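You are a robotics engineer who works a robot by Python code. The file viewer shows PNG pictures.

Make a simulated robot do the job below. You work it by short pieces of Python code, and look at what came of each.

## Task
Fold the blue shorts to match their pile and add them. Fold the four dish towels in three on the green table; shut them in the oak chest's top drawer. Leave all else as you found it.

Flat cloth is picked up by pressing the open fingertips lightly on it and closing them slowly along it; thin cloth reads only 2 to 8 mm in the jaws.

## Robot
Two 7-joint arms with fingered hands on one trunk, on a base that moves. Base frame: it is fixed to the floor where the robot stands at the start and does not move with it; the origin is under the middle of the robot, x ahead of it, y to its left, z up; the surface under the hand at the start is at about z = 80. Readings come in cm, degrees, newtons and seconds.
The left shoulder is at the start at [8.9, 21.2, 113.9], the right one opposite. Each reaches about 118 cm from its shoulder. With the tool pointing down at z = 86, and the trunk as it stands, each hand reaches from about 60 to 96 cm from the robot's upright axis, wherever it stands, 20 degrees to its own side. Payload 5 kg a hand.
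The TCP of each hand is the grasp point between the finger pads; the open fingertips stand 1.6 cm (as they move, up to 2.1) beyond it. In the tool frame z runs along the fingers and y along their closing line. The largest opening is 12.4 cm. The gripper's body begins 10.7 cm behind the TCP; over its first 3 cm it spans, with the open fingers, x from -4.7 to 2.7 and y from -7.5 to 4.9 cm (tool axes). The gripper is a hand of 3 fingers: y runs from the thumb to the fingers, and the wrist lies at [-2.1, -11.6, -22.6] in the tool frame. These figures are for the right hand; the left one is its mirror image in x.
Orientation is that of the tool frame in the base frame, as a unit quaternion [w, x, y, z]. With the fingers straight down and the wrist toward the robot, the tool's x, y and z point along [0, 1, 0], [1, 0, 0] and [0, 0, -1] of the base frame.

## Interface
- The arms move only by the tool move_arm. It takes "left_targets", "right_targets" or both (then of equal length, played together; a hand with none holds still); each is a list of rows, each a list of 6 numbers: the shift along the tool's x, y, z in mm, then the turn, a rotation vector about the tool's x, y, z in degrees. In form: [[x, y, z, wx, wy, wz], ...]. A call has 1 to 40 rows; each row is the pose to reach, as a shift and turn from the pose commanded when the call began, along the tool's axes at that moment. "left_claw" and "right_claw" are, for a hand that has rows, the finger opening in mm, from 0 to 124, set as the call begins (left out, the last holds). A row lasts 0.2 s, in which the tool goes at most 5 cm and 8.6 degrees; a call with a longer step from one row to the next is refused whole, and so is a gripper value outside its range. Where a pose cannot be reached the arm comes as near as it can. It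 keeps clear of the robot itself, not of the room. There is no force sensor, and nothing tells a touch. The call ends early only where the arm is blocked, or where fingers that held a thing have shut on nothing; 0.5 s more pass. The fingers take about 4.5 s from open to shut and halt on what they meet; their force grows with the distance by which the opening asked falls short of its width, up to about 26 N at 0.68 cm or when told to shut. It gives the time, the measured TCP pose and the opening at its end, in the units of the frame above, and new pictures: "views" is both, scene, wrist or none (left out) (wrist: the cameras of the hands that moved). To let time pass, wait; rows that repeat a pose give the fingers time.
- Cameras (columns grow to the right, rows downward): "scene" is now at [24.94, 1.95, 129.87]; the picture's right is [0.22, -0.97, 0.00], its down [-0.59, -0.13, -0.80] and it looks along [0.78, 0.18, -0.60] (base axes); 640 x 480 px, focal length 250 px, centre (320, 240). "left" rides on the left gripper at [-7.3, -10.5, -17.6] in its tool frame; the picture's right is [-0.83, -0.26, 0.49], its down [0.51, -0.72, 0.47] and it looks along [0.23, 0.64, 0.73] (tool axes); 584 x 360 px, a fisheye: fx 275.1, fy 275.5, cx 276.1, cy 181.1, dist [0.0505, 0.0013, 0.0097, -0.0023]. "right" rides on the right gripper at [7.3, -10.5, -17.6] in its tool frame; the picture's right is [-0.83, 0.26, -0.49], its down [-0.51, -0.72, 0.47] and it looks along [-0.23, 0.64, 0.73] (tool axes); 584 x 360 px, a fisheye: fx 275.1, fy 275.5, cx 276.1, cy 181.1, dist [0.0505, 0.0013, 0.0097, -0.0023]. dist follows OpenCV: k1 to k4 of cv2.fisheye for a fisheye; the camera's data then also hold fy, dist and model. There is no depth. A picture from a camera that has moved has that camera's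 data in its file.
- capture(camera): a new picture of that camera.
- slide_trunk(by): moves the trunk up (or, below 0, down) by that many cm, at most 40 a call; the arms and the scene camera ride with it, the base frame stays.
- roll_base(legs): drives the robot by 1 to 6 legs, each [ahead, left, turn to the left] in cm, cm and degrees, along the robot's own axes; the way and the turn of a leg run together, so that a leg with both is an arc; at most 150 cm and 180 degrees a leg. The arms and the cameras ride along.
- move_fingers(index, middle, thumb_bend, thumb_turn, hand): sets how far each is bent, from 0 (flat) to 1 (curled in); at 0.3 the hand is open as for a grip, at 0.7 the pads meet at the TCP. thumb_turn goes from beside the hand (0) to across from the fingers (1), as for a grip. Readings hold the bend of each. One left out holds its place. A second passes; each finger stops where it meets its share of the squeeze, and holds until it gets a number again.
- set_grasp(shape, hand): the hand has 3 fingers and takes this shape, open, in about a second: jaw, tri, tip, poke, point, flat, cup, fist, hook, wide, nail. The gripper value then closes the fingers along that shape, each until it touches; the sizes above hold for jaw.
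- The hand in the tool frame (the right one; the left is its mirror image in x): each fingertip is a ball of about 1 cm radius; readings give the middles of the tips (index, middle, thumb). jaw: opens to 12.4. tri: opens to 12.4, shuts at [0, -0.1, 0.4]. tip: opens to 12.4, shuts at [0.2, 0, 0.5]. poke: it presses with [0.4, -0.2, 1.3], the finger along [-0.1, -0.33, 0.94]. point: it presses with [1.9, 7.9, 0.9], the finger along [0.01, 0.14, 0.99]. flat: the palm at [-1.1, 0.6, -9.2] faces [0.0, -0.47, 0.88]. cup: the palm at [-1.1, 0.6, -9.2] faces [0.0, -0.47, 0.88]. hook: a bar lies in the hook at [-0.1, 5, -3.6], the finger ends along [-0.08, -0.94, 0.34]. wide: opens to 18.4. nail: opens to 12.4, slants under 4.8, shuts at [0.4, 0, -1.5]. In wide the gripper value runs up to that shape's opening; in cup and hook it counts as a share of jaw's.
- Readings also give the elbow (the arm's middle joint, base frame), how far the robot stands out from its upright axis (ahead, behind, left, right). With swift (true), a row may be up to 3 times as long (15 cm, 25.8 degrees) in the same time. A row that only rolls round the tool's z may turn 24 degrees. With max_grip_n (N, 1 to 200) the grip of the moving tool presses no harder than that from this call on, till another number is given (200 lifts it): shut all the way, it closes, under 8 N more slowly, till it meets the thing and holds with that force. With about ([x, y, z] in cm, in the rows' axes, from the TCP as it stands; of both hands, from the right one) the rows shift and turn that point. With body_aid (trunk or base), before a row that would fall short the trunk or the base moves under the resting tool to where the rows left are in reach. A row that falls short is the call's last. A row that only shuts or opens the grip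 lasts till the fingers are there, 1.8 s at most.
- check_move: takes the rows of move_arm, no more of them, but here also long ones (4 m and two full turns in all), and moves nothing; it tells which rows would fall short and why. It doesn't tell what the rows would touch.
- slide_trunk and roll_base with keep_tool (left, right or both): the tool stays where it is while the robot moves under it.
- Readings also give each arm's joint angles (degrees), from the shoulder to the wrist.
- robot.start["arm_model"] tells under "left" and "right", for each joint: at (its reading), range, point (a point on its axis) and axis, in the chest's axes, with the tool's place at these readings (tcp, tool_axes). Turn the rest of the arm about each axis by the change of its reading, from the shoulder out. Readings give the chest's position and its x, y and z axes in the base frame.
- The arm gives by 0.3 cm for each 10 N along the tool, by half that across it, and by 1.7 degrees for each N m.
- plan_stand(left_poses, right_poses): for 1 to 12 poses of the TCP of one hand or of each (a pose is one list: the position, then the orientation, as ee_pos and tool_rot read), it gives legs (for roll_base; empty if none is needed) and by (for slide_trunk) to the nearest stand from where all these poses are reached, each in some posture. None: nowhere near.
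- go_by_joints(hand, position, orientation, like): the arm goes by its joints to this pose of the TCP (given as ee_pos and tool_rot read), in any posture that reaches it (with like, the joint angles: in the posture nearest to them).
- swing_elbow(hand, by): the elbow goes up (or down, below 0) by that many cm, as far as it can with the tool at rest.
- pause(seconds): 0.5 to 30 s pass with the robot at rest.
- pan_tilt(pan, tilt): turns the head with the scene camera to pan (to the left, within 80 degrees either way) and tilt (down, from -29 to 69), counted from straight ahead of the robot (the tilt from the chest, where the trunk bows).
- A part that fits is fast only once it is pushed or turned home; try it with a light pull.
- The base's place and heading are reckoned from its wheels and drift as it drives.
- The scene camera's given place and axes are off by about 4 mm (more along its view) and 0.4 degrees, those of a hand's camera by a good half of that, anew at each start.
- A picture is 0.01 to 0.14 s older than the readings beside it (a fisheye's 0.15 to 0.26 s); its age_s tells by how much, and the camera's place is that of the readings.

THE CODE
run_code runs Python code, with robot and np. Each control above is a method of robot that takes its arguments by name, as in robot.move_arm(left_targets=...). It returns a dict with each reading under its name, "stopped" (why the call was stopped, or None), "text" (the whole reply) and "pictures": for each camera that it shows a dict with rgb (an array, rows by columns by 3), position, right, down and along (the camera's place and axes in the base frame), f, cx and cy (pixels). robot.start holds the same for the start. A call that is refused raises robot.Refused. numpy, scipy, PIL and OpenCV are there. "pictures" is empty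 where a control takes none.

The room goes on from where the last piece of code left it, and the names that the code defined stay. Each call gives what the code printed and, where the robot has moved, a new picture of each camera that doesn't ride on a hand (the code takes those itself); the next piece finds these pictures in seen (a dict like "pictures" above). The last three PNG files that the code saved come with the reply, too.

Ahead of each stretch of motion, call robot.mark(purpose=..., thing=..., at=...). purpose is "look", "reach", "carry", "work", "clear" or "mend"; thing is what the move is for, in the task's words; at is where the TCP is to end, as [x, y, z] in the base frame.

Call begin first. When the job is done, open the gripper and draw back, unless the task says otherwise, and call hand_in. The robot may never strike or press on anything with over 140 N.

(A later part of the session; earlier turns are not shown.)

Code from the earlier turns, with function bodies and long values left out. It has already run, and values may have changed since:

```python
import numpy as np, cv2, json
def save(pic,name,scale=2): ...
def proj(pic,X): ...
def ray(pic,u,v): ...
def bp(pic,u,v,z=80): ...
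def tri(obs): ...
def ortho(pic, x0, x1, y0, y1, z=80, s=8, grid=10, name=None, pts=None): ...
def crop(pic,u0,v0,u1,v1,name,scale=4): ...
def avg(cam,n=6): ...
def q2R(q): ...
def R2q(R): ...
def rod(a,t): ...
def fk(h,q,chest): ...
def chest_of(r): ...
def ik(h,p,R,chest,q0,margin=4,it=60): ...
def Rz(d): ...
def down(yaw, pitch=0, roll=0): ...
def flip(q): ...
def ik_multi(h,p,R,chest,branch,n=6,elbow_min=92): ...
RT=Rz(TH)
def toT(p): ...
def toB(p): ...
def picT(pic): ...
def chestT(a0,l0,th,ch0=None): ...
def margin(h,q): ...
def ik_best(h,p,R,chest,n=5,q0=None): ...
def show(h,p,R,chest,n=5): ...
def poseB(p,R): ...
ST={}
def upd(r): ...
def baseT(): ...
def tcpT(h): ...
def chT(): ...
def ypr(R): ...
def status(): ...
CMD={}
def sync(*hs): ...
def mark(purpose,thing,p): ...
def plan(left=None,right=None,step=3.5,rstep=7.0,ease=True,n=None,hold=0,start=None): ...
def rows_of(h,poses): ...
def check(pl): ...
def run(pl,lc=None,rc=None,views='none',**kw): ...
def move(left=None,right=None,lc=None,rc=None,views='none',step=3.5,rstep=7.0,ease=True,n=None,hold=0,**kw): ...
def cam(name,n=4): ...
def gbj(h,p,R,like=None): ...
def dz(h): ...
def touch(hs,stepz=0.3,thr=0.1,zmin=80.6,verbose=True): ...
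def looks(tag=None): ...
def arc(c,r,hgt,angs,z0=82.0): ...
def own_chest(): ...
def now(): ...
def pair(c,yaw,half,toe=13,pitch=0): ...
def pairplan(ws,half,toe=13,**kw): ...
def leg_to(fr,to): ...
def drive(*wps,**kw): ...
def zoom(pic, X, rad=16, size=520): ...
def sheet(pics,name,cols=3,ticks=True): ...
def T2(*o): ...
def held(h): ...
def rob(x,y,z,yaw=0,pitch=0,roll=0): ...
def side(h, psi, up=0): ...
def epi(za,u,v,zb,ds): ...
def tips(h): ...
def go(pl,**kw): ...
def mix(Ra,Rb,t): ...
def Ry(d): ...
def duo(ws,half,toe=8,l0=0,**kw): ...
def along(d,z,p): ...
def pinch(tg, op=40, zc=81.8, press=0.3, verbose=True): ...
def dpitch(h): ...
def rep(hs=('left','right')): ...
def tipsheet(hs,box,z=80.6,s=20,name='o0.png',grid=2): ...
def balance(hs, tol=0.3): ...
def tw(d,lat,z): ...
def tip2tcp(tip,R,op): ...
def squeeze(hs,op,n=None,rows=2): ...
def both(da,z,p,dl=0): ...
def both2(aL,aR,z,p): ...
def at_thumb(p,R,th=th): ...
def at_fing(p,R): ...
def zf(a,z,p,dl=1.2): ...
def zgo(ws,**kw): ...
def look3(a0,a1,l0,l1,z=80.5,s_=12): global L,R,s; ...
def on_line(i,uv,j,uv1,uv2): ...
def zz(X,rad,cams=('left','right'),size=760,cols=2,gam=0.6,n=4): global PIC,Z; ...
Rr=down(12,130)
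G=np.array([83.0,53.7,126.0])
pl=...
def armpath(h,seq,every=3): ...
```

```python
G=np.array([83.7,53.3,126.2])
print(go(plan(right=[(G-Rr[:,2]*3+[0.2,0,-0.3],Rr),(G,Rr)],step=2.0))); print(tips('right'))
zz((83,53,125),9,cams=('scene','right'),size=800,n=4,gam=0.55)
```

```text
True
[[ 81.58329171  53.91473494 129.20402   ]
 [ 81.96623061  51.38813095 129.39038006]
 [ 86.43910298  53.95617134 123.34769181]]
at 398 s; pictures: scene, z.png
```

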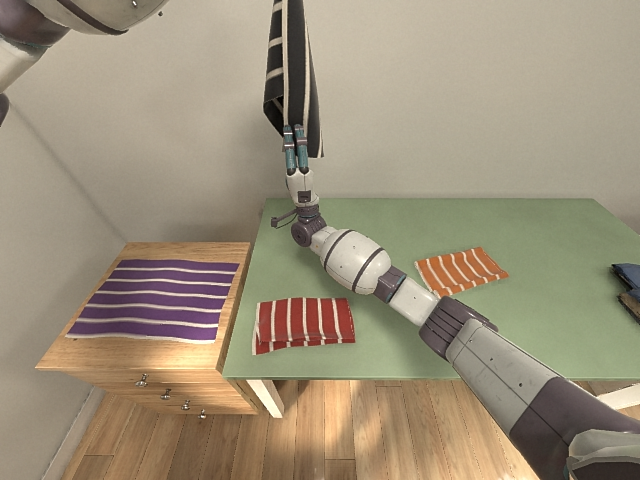

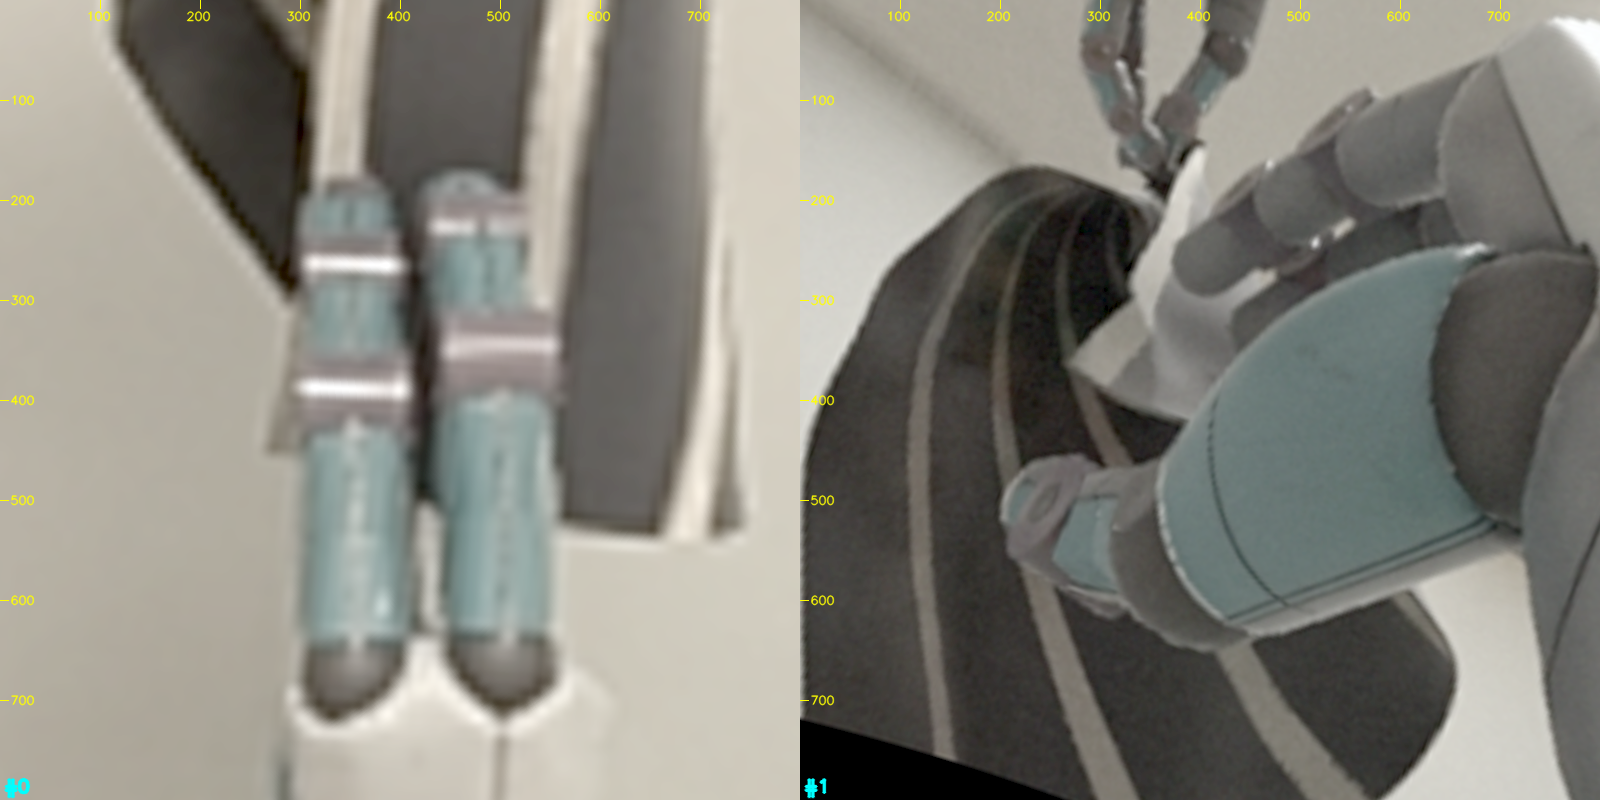

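```python
squeeze(('right',),0,200); print(held('right'))
zz((83,53,126),9,cams=('scene','right'),size=800,n=4,gam=0.55)
```

```text
1.48
at 401 s; pictures: scene, z.png
```

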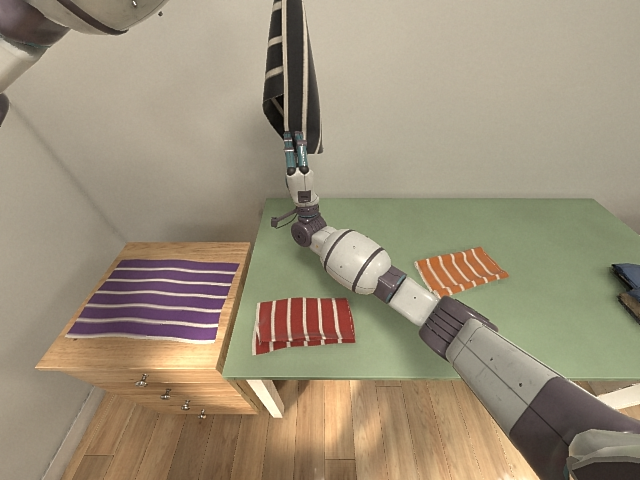

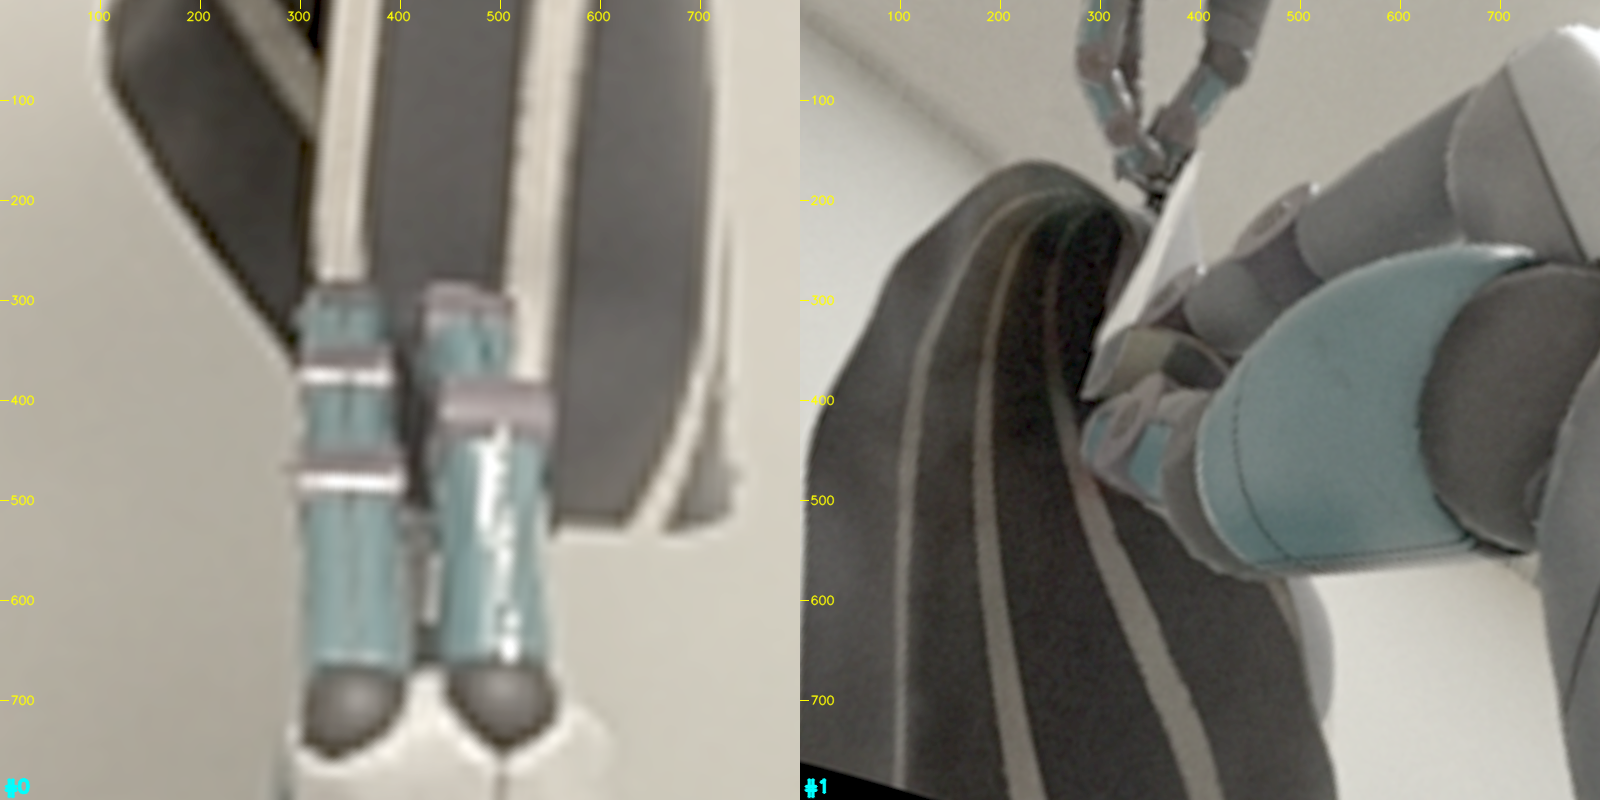

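```python
def poseB(p,R_): return [float(v) for v in toB(p)]+list(R2q(RT@R_))
LP=[((109,33,111),down(-65,45)),((110,46,96),down(-65,38)),((110.5,57.5,83.2),down(-65,35))]
RP=[((72.5,33,111),down(-35,50)),((73,46,96),down(-35,40)),((73,59,83.2),down(-35,35))]
r=robot.plan_stand(left_poses=[poseB(*x) for x in LP],right_poses=[poseB(*x) for x in RP]); print(r['text'][:600])
mark('work','black dish towel',(88,58,124))
pl=plan(left=[((86,58,147),mix(CMD['left'][1],down(-20,45),0.5)),((88,60,126),down(-15,45))],right=[((84,38,128),down(35,95)),((86,23.5,126),down(45,55))],step=3.0)
print([round(float(np.linalg.norm(a[0]-b[0])),1) for a,b in zip(pl['left'],pl['right'])]); print(check(pl)[:300]); armpath('right',pl['right'],4)
```

```text
legs: [[7.5, 0.0, 0.0], [0.0, 0.0, -15.0]]
by: -20.0
[33.2, 31.9, 30.4, 29.2, 28.3, 27.8, 27.6, 27.8, 28.3, 29.3, 30.4, 31.8, 33.2, 34.8, 36.0, 36.6]
right hand would fall short: row 12, 13, 14, 15, 16 (row 12: joint 7 at its end (1 is at the shoulder); short by 0.6 cm and 2.0 degrees; another posture of the arm reaches the last pose; with body_aid the robot looks for a place from which the rows are in reach)
left fingertips at the last pose, as 
right 0 e 0.0 [50, 14, -56, 79, -131, -74, 143] elbow [43, 16, 103] wrist [74, 48, 103]
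right 4 e 0.0 [47, 32, -54, 99, -115, -51, 149] elbow [39, 2, 106] wrist [69, 34, 110]
right 8 e 0.0 [51, 51, -52, 108, -103, -29, 162] elbow [34, -10, 115] wrist [67, 19, 118]
right 12 e 1.1 [86, 67, -88, 109, -90, -19, 171] elbow [32, -17, 132] wrist [68, 8, 126]
right 15 e 2.4 [76, 68, -71, 108, -90, 0, 171] elbow [31, -18, 130] wrist [70, 4, 129]
at 402 s; pictures: scene
```

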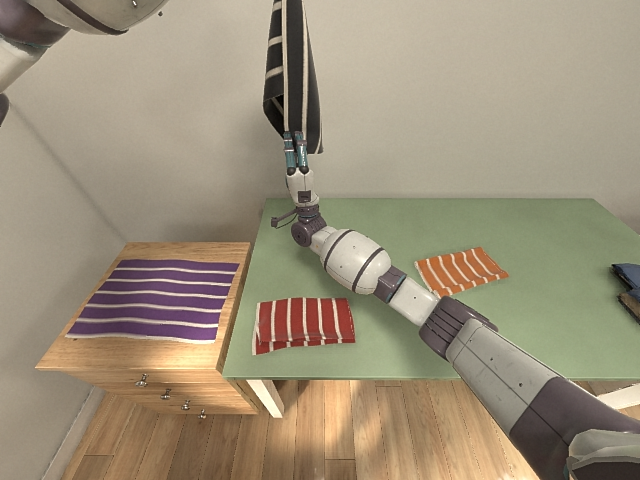

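```python
Rs=side('right',55,-25)
pl=plan(left=[((86,58,147),mix(CMD['left'][1],down(-20,45),0.5)),((88,60,126),down(-15,45))],right=[((84,38,127),mix(CMD['right'][1],Rs,0.5)),((86,23.5,126),Rs)],step=3.0)
print([round(float(np.linalg.norm(a[0]-b[0])),1) for a,b in zip(pl['left'],pl['right'])]); t=check(pl); print(t[:300]); armpath('right',pl['right'],4)
if t.startswith('every'):
    print(go(pl)); print(held('left'),held('right')); status()
    zz((87,42,112),28,cams=('scene','left','right'),size=800,n=4)
```

```text
[33.5, 32.6, 31.6, 30.6, 29.8, 29.2, 28.7, 28.4, 28.3, 28.4, 28.7, 29.2, 29.9, 30.8, 31.9, 33.2, 34.7, 36.0, 36.6]
every row is in reach
left fingertips at the last pose, as now bent (base frame): [[69.9, 80.2, 125.9], [69.1, 82.7, 125.5], [68.9, 81.2, 125.1]]
right fingertips at the last pose, as now bent (base frame): [[77.5, 46.1, 126.3], [77.2, 45.0, 124.2], [76.0, 46.0, 125.5]]
right 0 e 0.0 [49, 13, -56, 79, -130, -75, 143] elbow [43, 17, 103] wrist [74, 49, 103]
right 4 e 0.0 [40, 19, -47, 98, -108, -58, 140] elbow [37, 12, 99] wrist [66, 44, 108]
right 8 e 0.0 [33, 22, -35, 114, -69, -46, 122] elbow [32, 9, 97] wrist [61, 37, 116]
right 12 e 0.0 [37, 34, -29, 122, -20, -52, 109] elbow [32, 0, 103] wrist [60, 27, 125]
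right 16 e 0.0 [44, 48, -26, 119, 24, -54, 106] elbow [32, -10, 112] wrist [63, 16, 132]
right 18 e 0.0 [46, 51, -27, 116, 37, -54, 104] elbow [32, -11, 115] wrist [64, 13, 134]
True
0.7 1.23
t 407.1 base [9.3, 46.4, 0.0] chest [8.6, 46.1, 137.5] bow 8.7 travel [-55.6, 0.8] stopped None
   left [88.07, 60.03, 125.88] [-14.5, 45.0, -0.6] w 0.0 q [97, 56, -93, 116, 6, -45, 87] elbow [40, 105, 136]
  right [86.06, 23.51, 125.85] [-34.9, 0.2, 65.4] w 0.0 q [47, 52, -28, 116, 37, -52, 105] elbow [32, -12, 115]
at 407 s; pictures: scene, z.png
```

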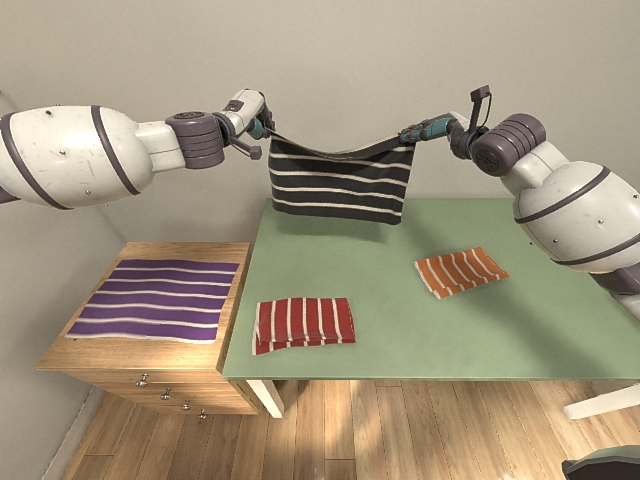

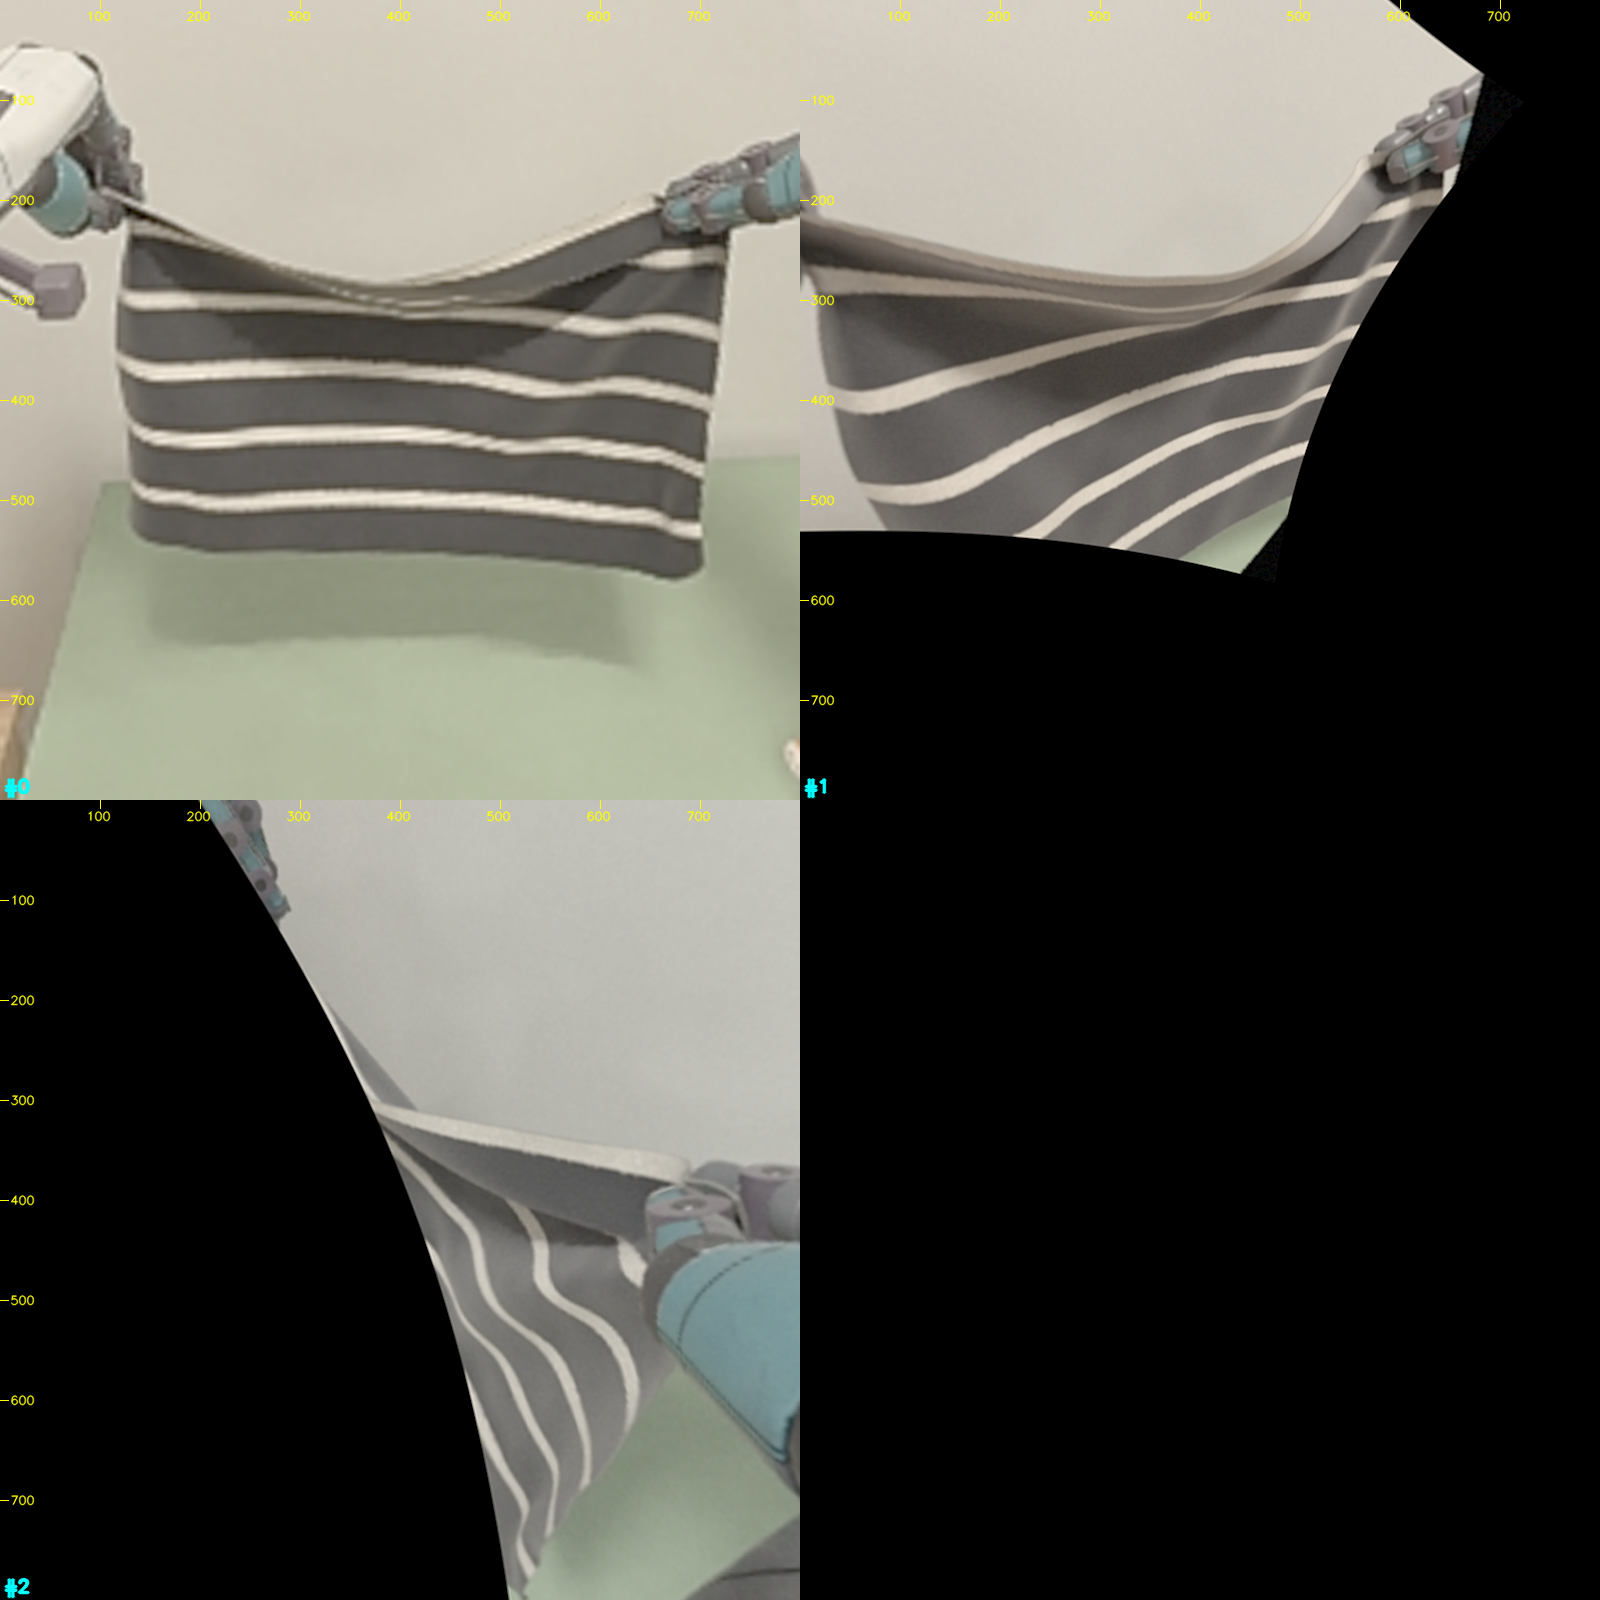

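```python
mark('carry','black dish towel',(110,60,83.4))
drive((13,68,-30)); print(held('left'),held('right')); status()
LP=[((108.5,28,110),down(-70,45)),((109.5,42,99),down(-72,40)),((110,54,89),down(-75,36)),((110,61,83.3),down(-75,35))]
RP=[((69.5,28,110),down(-25,50)),((70.3,42,99),down(-20,42)),((70.6,54,89.2),down(-15,34)),((70.6,61,83.7),down(-15,30))]
r=robot.plan_stand(left_poses=[poseB(*x) for x in LP],right_poses=[poseB(*x) for x in RP]); print(r['text'][:300])
pl=plan(left=[((101,36,119),down(-58,45))]+LP,right=[((67,18,119),mix(CMD['right'][1],RP[0][1],0.5))]+RP,step=3)
print([round(float(np.linalg.norm(a[0]-b[0])),1) for a,b in zip(pl['left'],pl['right'])]); print(check(pl)[:700])
```

```text
0.81 1.19
t 410.7 base [13.0, 67.9, -29.0] chest [12.4, 68.3, 137.5] bow 8.8 travel [-55.5, 0.8] stopped None
   left [88.3, 41.13, 125.87] [-44.1, 44.8, -0.6] w 0.0 q [97, 56, -93, 116, 6, -45, 87] elbow [69, 104, 136]
  right [68.55, 10.36, 125.8] [-64.5, 0.0, 65.3] w 0.0 q [47, 52, -28, 116, 37, -52, 105] elbow [4, 6, 115]
legs: []
by: -40.0
[36.7, 36.9, 37.3, 37.7, 38.0, 38.4, 38.6, 38.6, 38.6, 38.7, 38.8, 39.0, 39.1, 39.2, 39.2, 39.2, 39.2, 39.2, 39.2, 39.3, 39.3, 39.4, 39.4, 39.4, 39.4, 39.4, 39.4, 39.4]
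every row is in reach
left fingertips at the last pose, as now bent (base frame): [[89.7, 86.7, 83.2], [91.5, 88.5, 82.9], [90.0, 88.2, 82.7]]
right fingertips at the last pose, as now bent (base frame): [[52.8, 78.2, 83.4], [52.6, 75.8, 83.4], [51.6, 77.3, 83.0]]
at 411 s; pictures: scene
```

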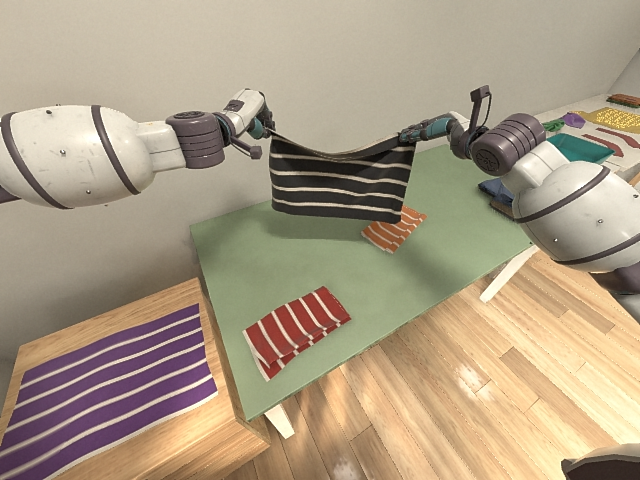

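```python
s=cam('scene',4); ortho(s,38,124,10,90,z=80.5,s=11,grid=5,name='o1.png')
armpath('left',pl['left'],5); armpath('right',pl['right'],5)
```

```text
left 0 e 0.0 [97, 56, -93, 114, 6, -43, 87] elbow [69, 104, 136] wrist [74, 60, 133]
left 5 e 0.0 [92, 48, -92, 89, 0, -13, 87] elbow [71, 98, 133] wrist [89, 58, 127]
left 10 e 0.0 [85, 31, -86, 54, -4, 15, 84] elbow [71, 84, 127] wrist [101, 52, 119]
left 15 e 0.0 [80, 33, -84, 47, -5, 27, 80] elbow [71, 86, 124] wrist [104, 59, 112]
left 20 e 0.0 [74, 38, -84, 43, -5, 37, 76] elbow [69, 91, 121] wrist [105, 70, 105]
left 25 e 0.0 [68, 36, -83, 26, -4, 52, 70] elbow [68, 90, 117] wrist [106, 81, 97]
left 27 e 0.0 [67, 33, -82, 18, -3, 58, 68] elbow [67, 88, 116] wrist [106, 83, 95]
right 0 e 0.0 [47, 53, -29, 116, 35, -52, 105] elbow [4, 6, 115] wrist [44, 12, 133]
right 5 e 0.0 [45, 52, -38, 125, 9, -58, 94] elbow [4, 7, 114] wrist [43, 22, 128]
right 10 e 0.0 [45, 43, -55, 125, -21, -64, 77] elbow [9, 11, 108] wrist [46, 34, 118]
right 15 e 0.0 [42, 34, -63, 122, -29, -67, 72] elbow [13, 16, 103] wrist [47, 44, 111]
right 20 e 0.0 [39, 25, -70, 116, -31, -68, 71] elbow [16, 22, 99] wrist [48, 52, 105]
right 25 e 0.0 [36, 15, -75, 106, -33, -69, 72] elbow [19, 30, 96] wrist [49, 62, 99]
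right 27 e 0.0 [35, 12, -76, 104, -34, -69, 72] elbow [19, 32, 95] wrist [49, 64, 97]
at 412 s; pictures: o1.png
```

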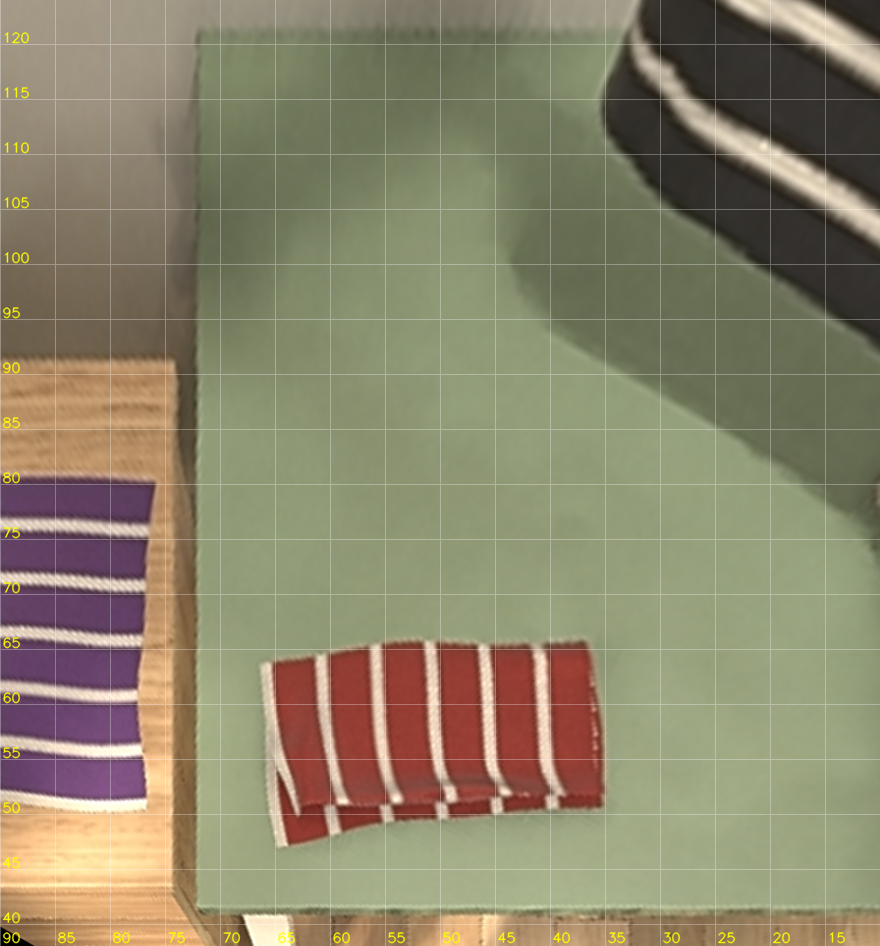

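```python
LP=[((109,26,111),down(-70,45)),((110,41,100),down(-72,40)),((110.5,54,89),down(-75,36)),((110.6,61,83.3),down(-75,35))]
RP=[((70.3,26,111),down(-25,50)),((71.0,41,100),down(-20,42)),((71.4,54,89.2),down(-15,34)),((71.4,61,83.7),down(-15,30))]
print(go(plan(left=[((101,34,119),down(-58,45))]+LP[:2],right=[((67,17,119),mix(CMD['right'][1],RP[0][1],0.5))]+RP[:2],step=2.6))); print(held('left'),held('right'))
zz((90,38,88),30,cams=('scene','left','right'),size=800,n=3)
```

```text
True
0.68 1.21
at 418 s; pictures: scene, z.png
```

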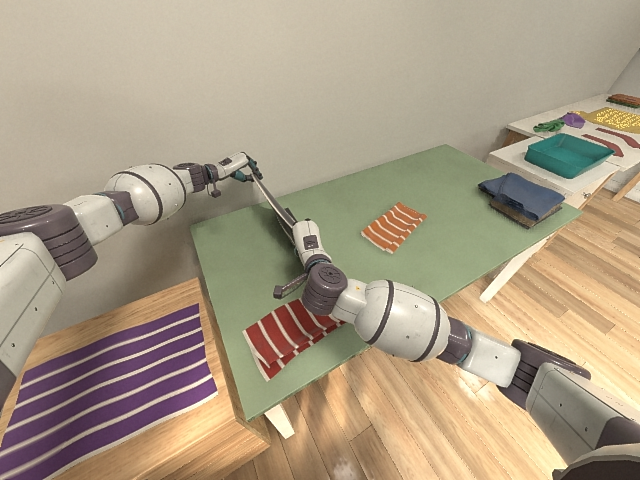

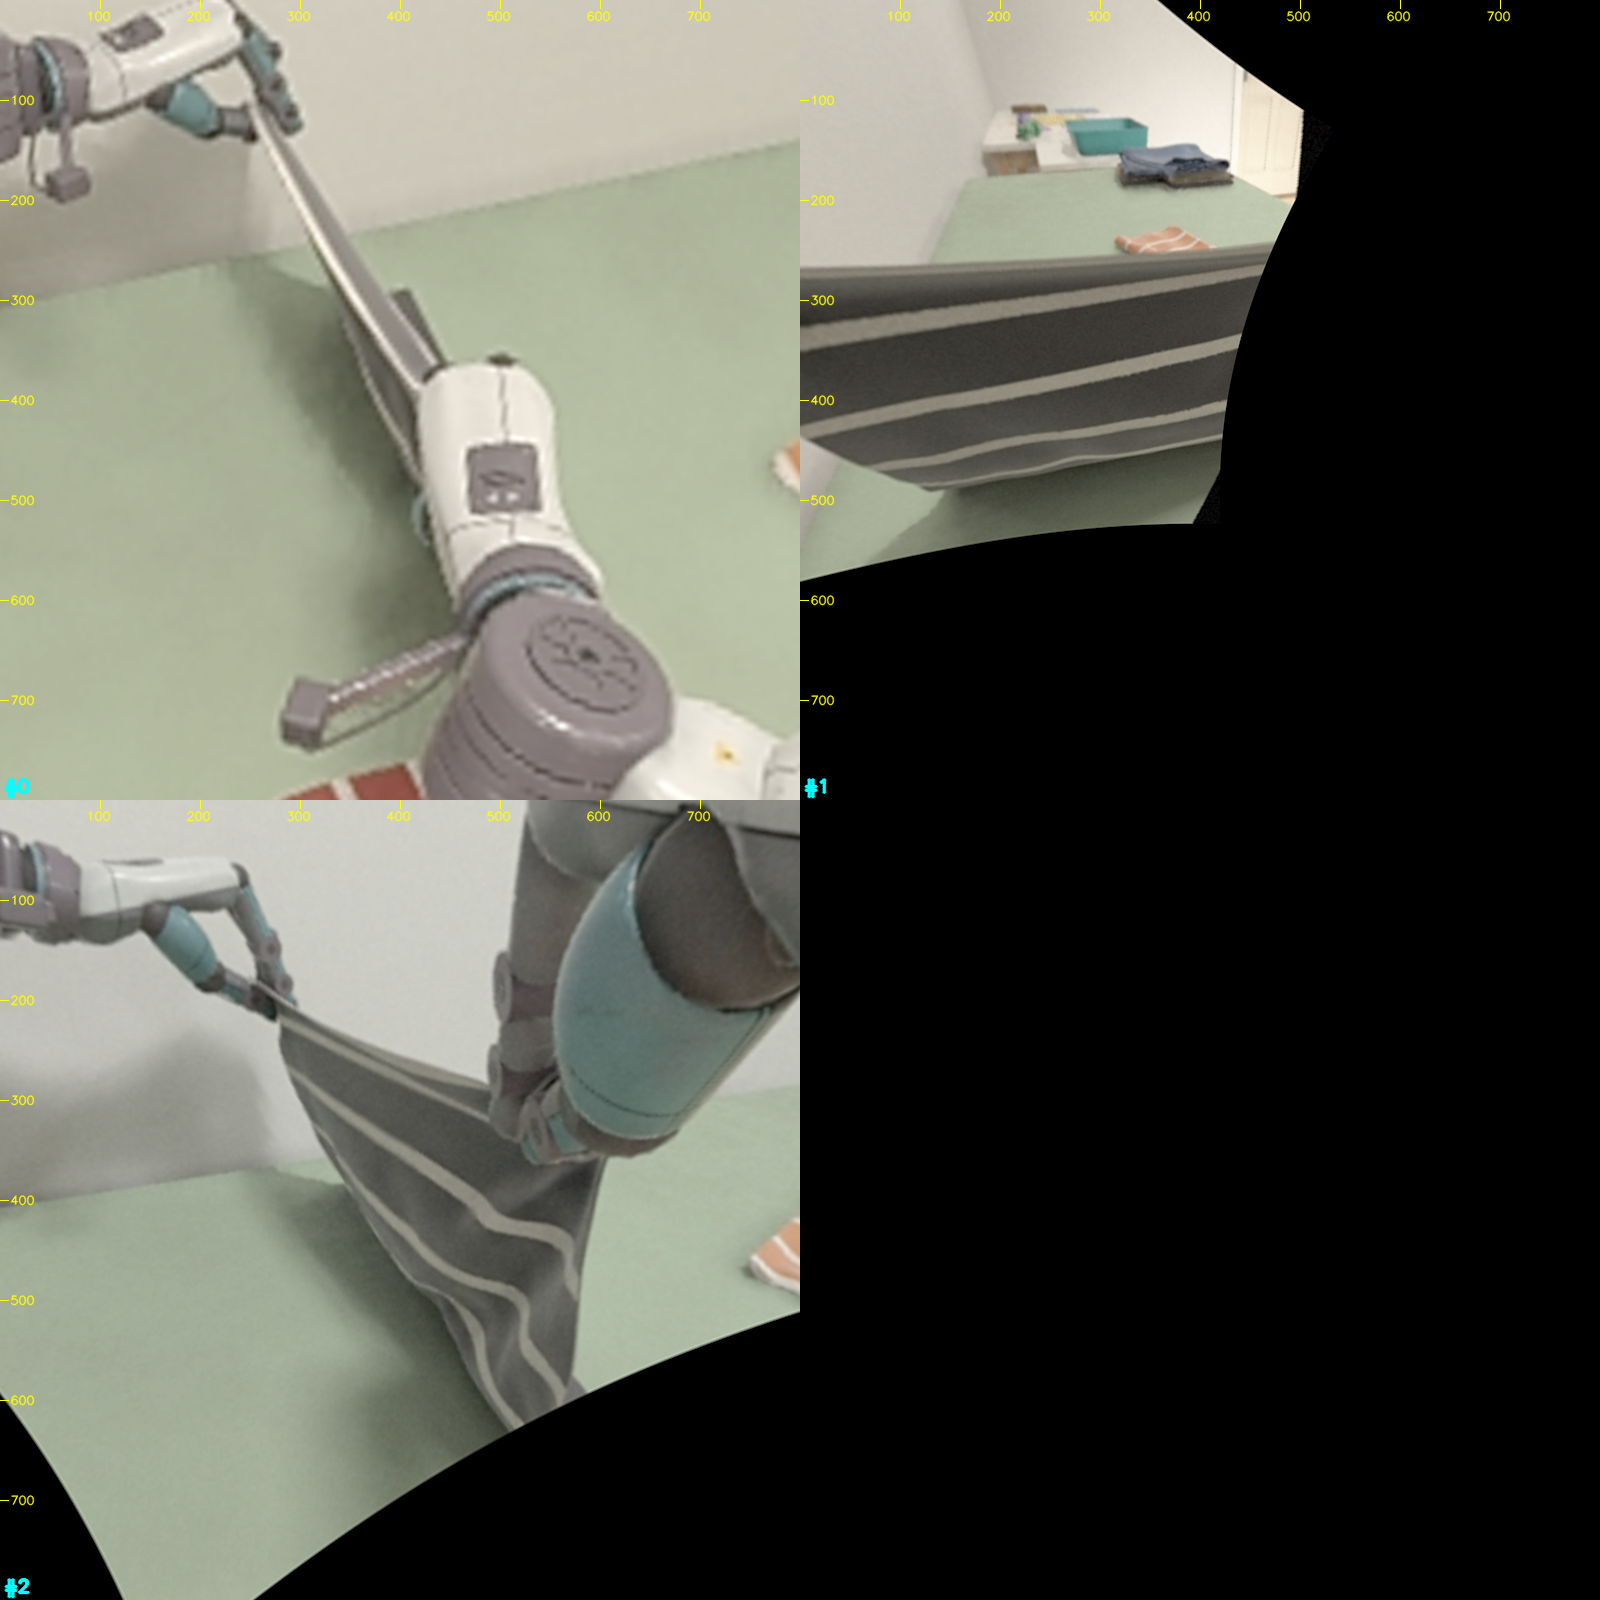

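```python
print(go(plan(left=LP[2:],right=RP[2:],step=2.6))); print(held('left'),held('right')); status()
look3(58,122,22,74,z=80.4,s_=10)
```

```text
NOT RUN: left hand would fall short: row 13 (row 13: the arm is stretched; short by 0.7 cm and 0.0 degrees; the last pose is in reach with the trunk moved by -10.0 cm; with body_aid the robot looks for a place from which the rows are in reach)
left fingertips at the last pose, as now bent (base frame): [[90.2, 86.9, 83.1], [92.1, 88.7, 82.9], [90.7, 88.3, 82.8]]
right fingertips at the last pose, as now bent (base frame): [[53.4, 78.4, 83.5], [53.5, 76.0, 83.5], [52.4, 77.3, 83.1]]
False
0.68 1.21
t 417.4 base [13.0, 67.9, -29.0] chest [12.3, 68.3, 137.5] bow 8.8 travel [-55.5, 0.8] stopped None
   left [110.05, 41.03, 100.04] [-71.9, 40.2, 0.4] w 0.0 q [79, 36, -87, 46, -1, 30, 77] elbow [70, 88, 123]
  right [71.0, 40.99, 99.98] [-20.4, 42.2, 0.1] w 0.0 q [40, 29, -65, 120, -30, -67, 70] elbow [14, 19, 101]
at 418 s; pictures: scene, o1.png, w0.png
```

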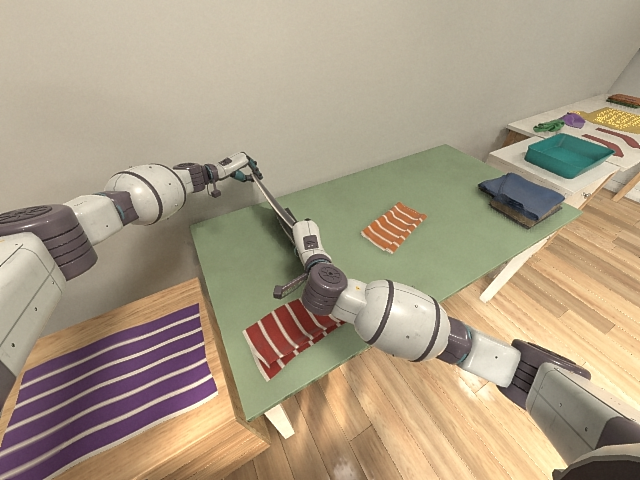

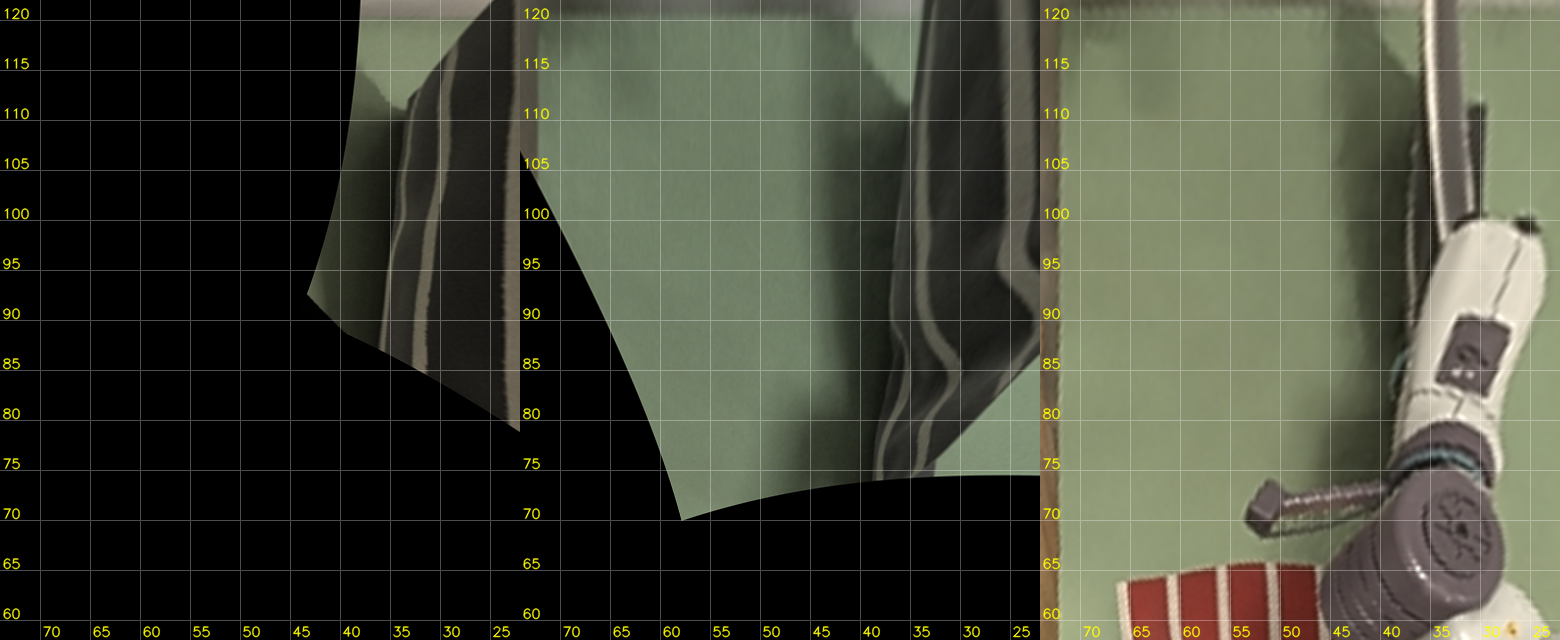

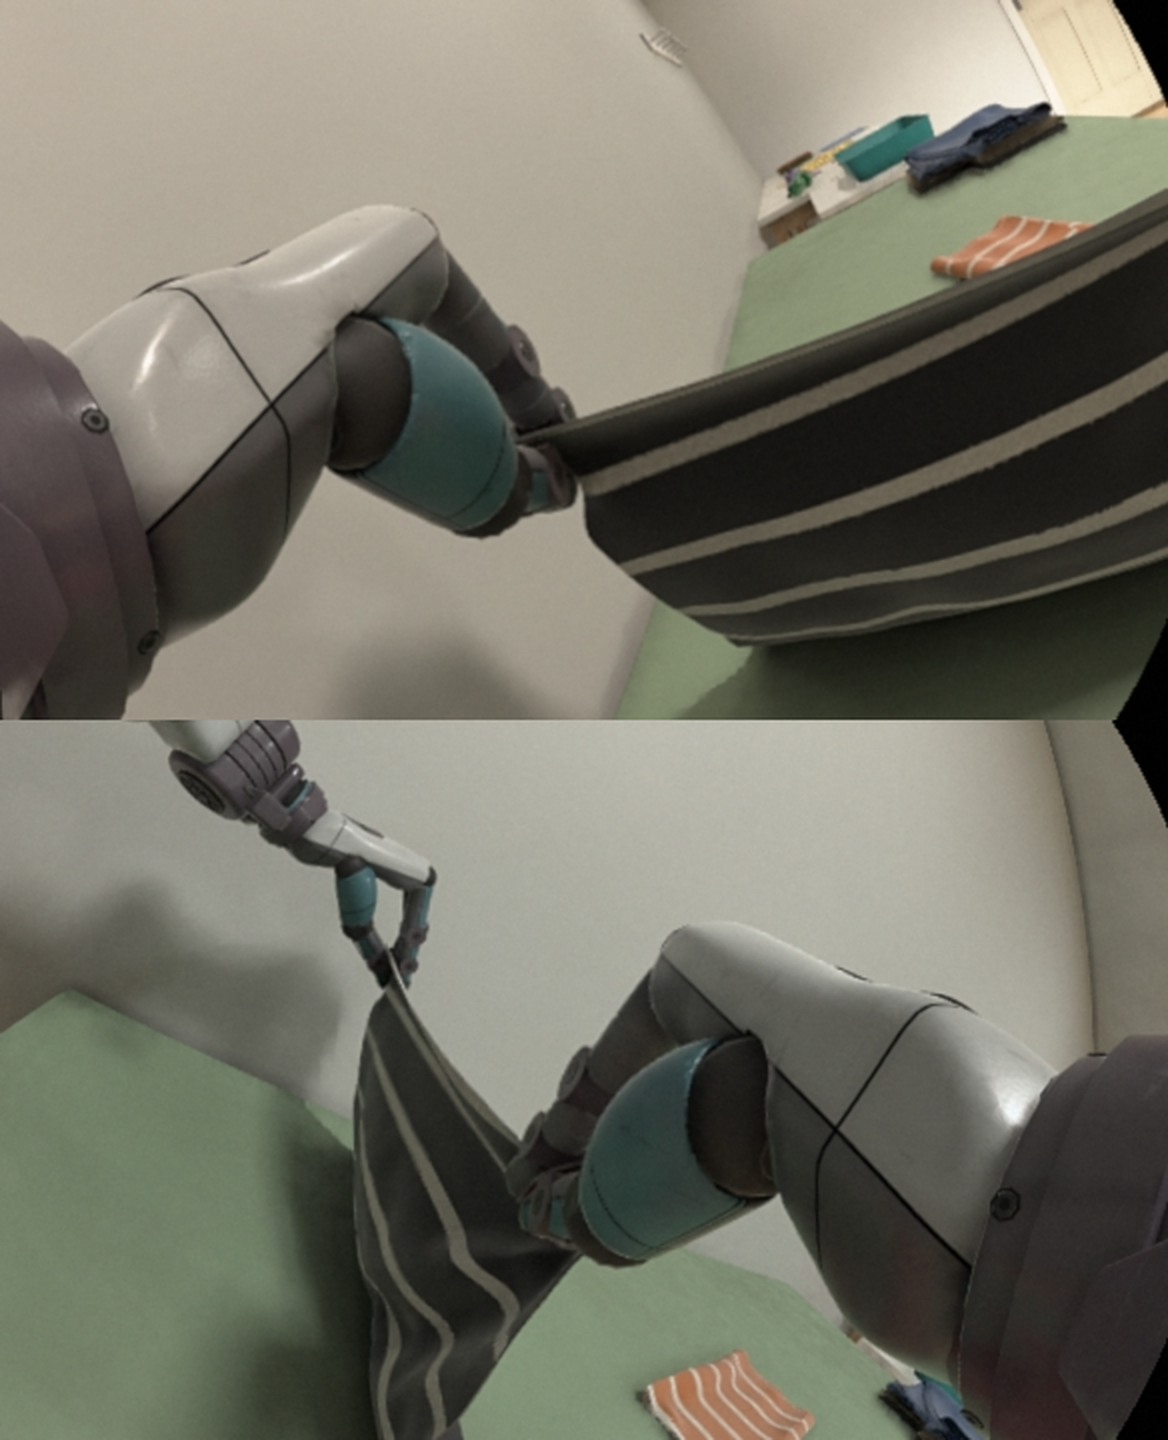

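```python
LP=LP[:2]+[((110.3,53.5,89),down(-68,37)),((110.4,60.5,83.3),down(-64,36))]
RP=RP[:2]+[((71.2,53.5,89.2),down(-15,34)),((71.2,60.5,83.7),down(-15,30))]
print(go(plan(left=LP[2:],right=RP[2:],step=2.6))); print(held('left'),held('right')); status()
look3(58,122,22,74,z=80.4,s_=10)
```

```text
True
0.76 1.21
t 421.2 base [13.0, 67.9, -29.0] chest [12.3, 68.3, 137.5] bow 8.7 travel [-55.5, 0.8] stopped None
   left [110.37, 60.51, 83.39] [-64.2, 36.1, 0.4] w 0.0 q [63, 42, -79, 41, 3, 36, 65] elbow [66, 96, 116]
  right [71.23, 60.42, 83.61] [-14.9, 30.0, -0.1] w 0.0 q [35, 12, -75, 103, -33, -68, 72] elbow [19, 32, 95]
at 421 s; pictures: scene, o1.png, w0.png
```

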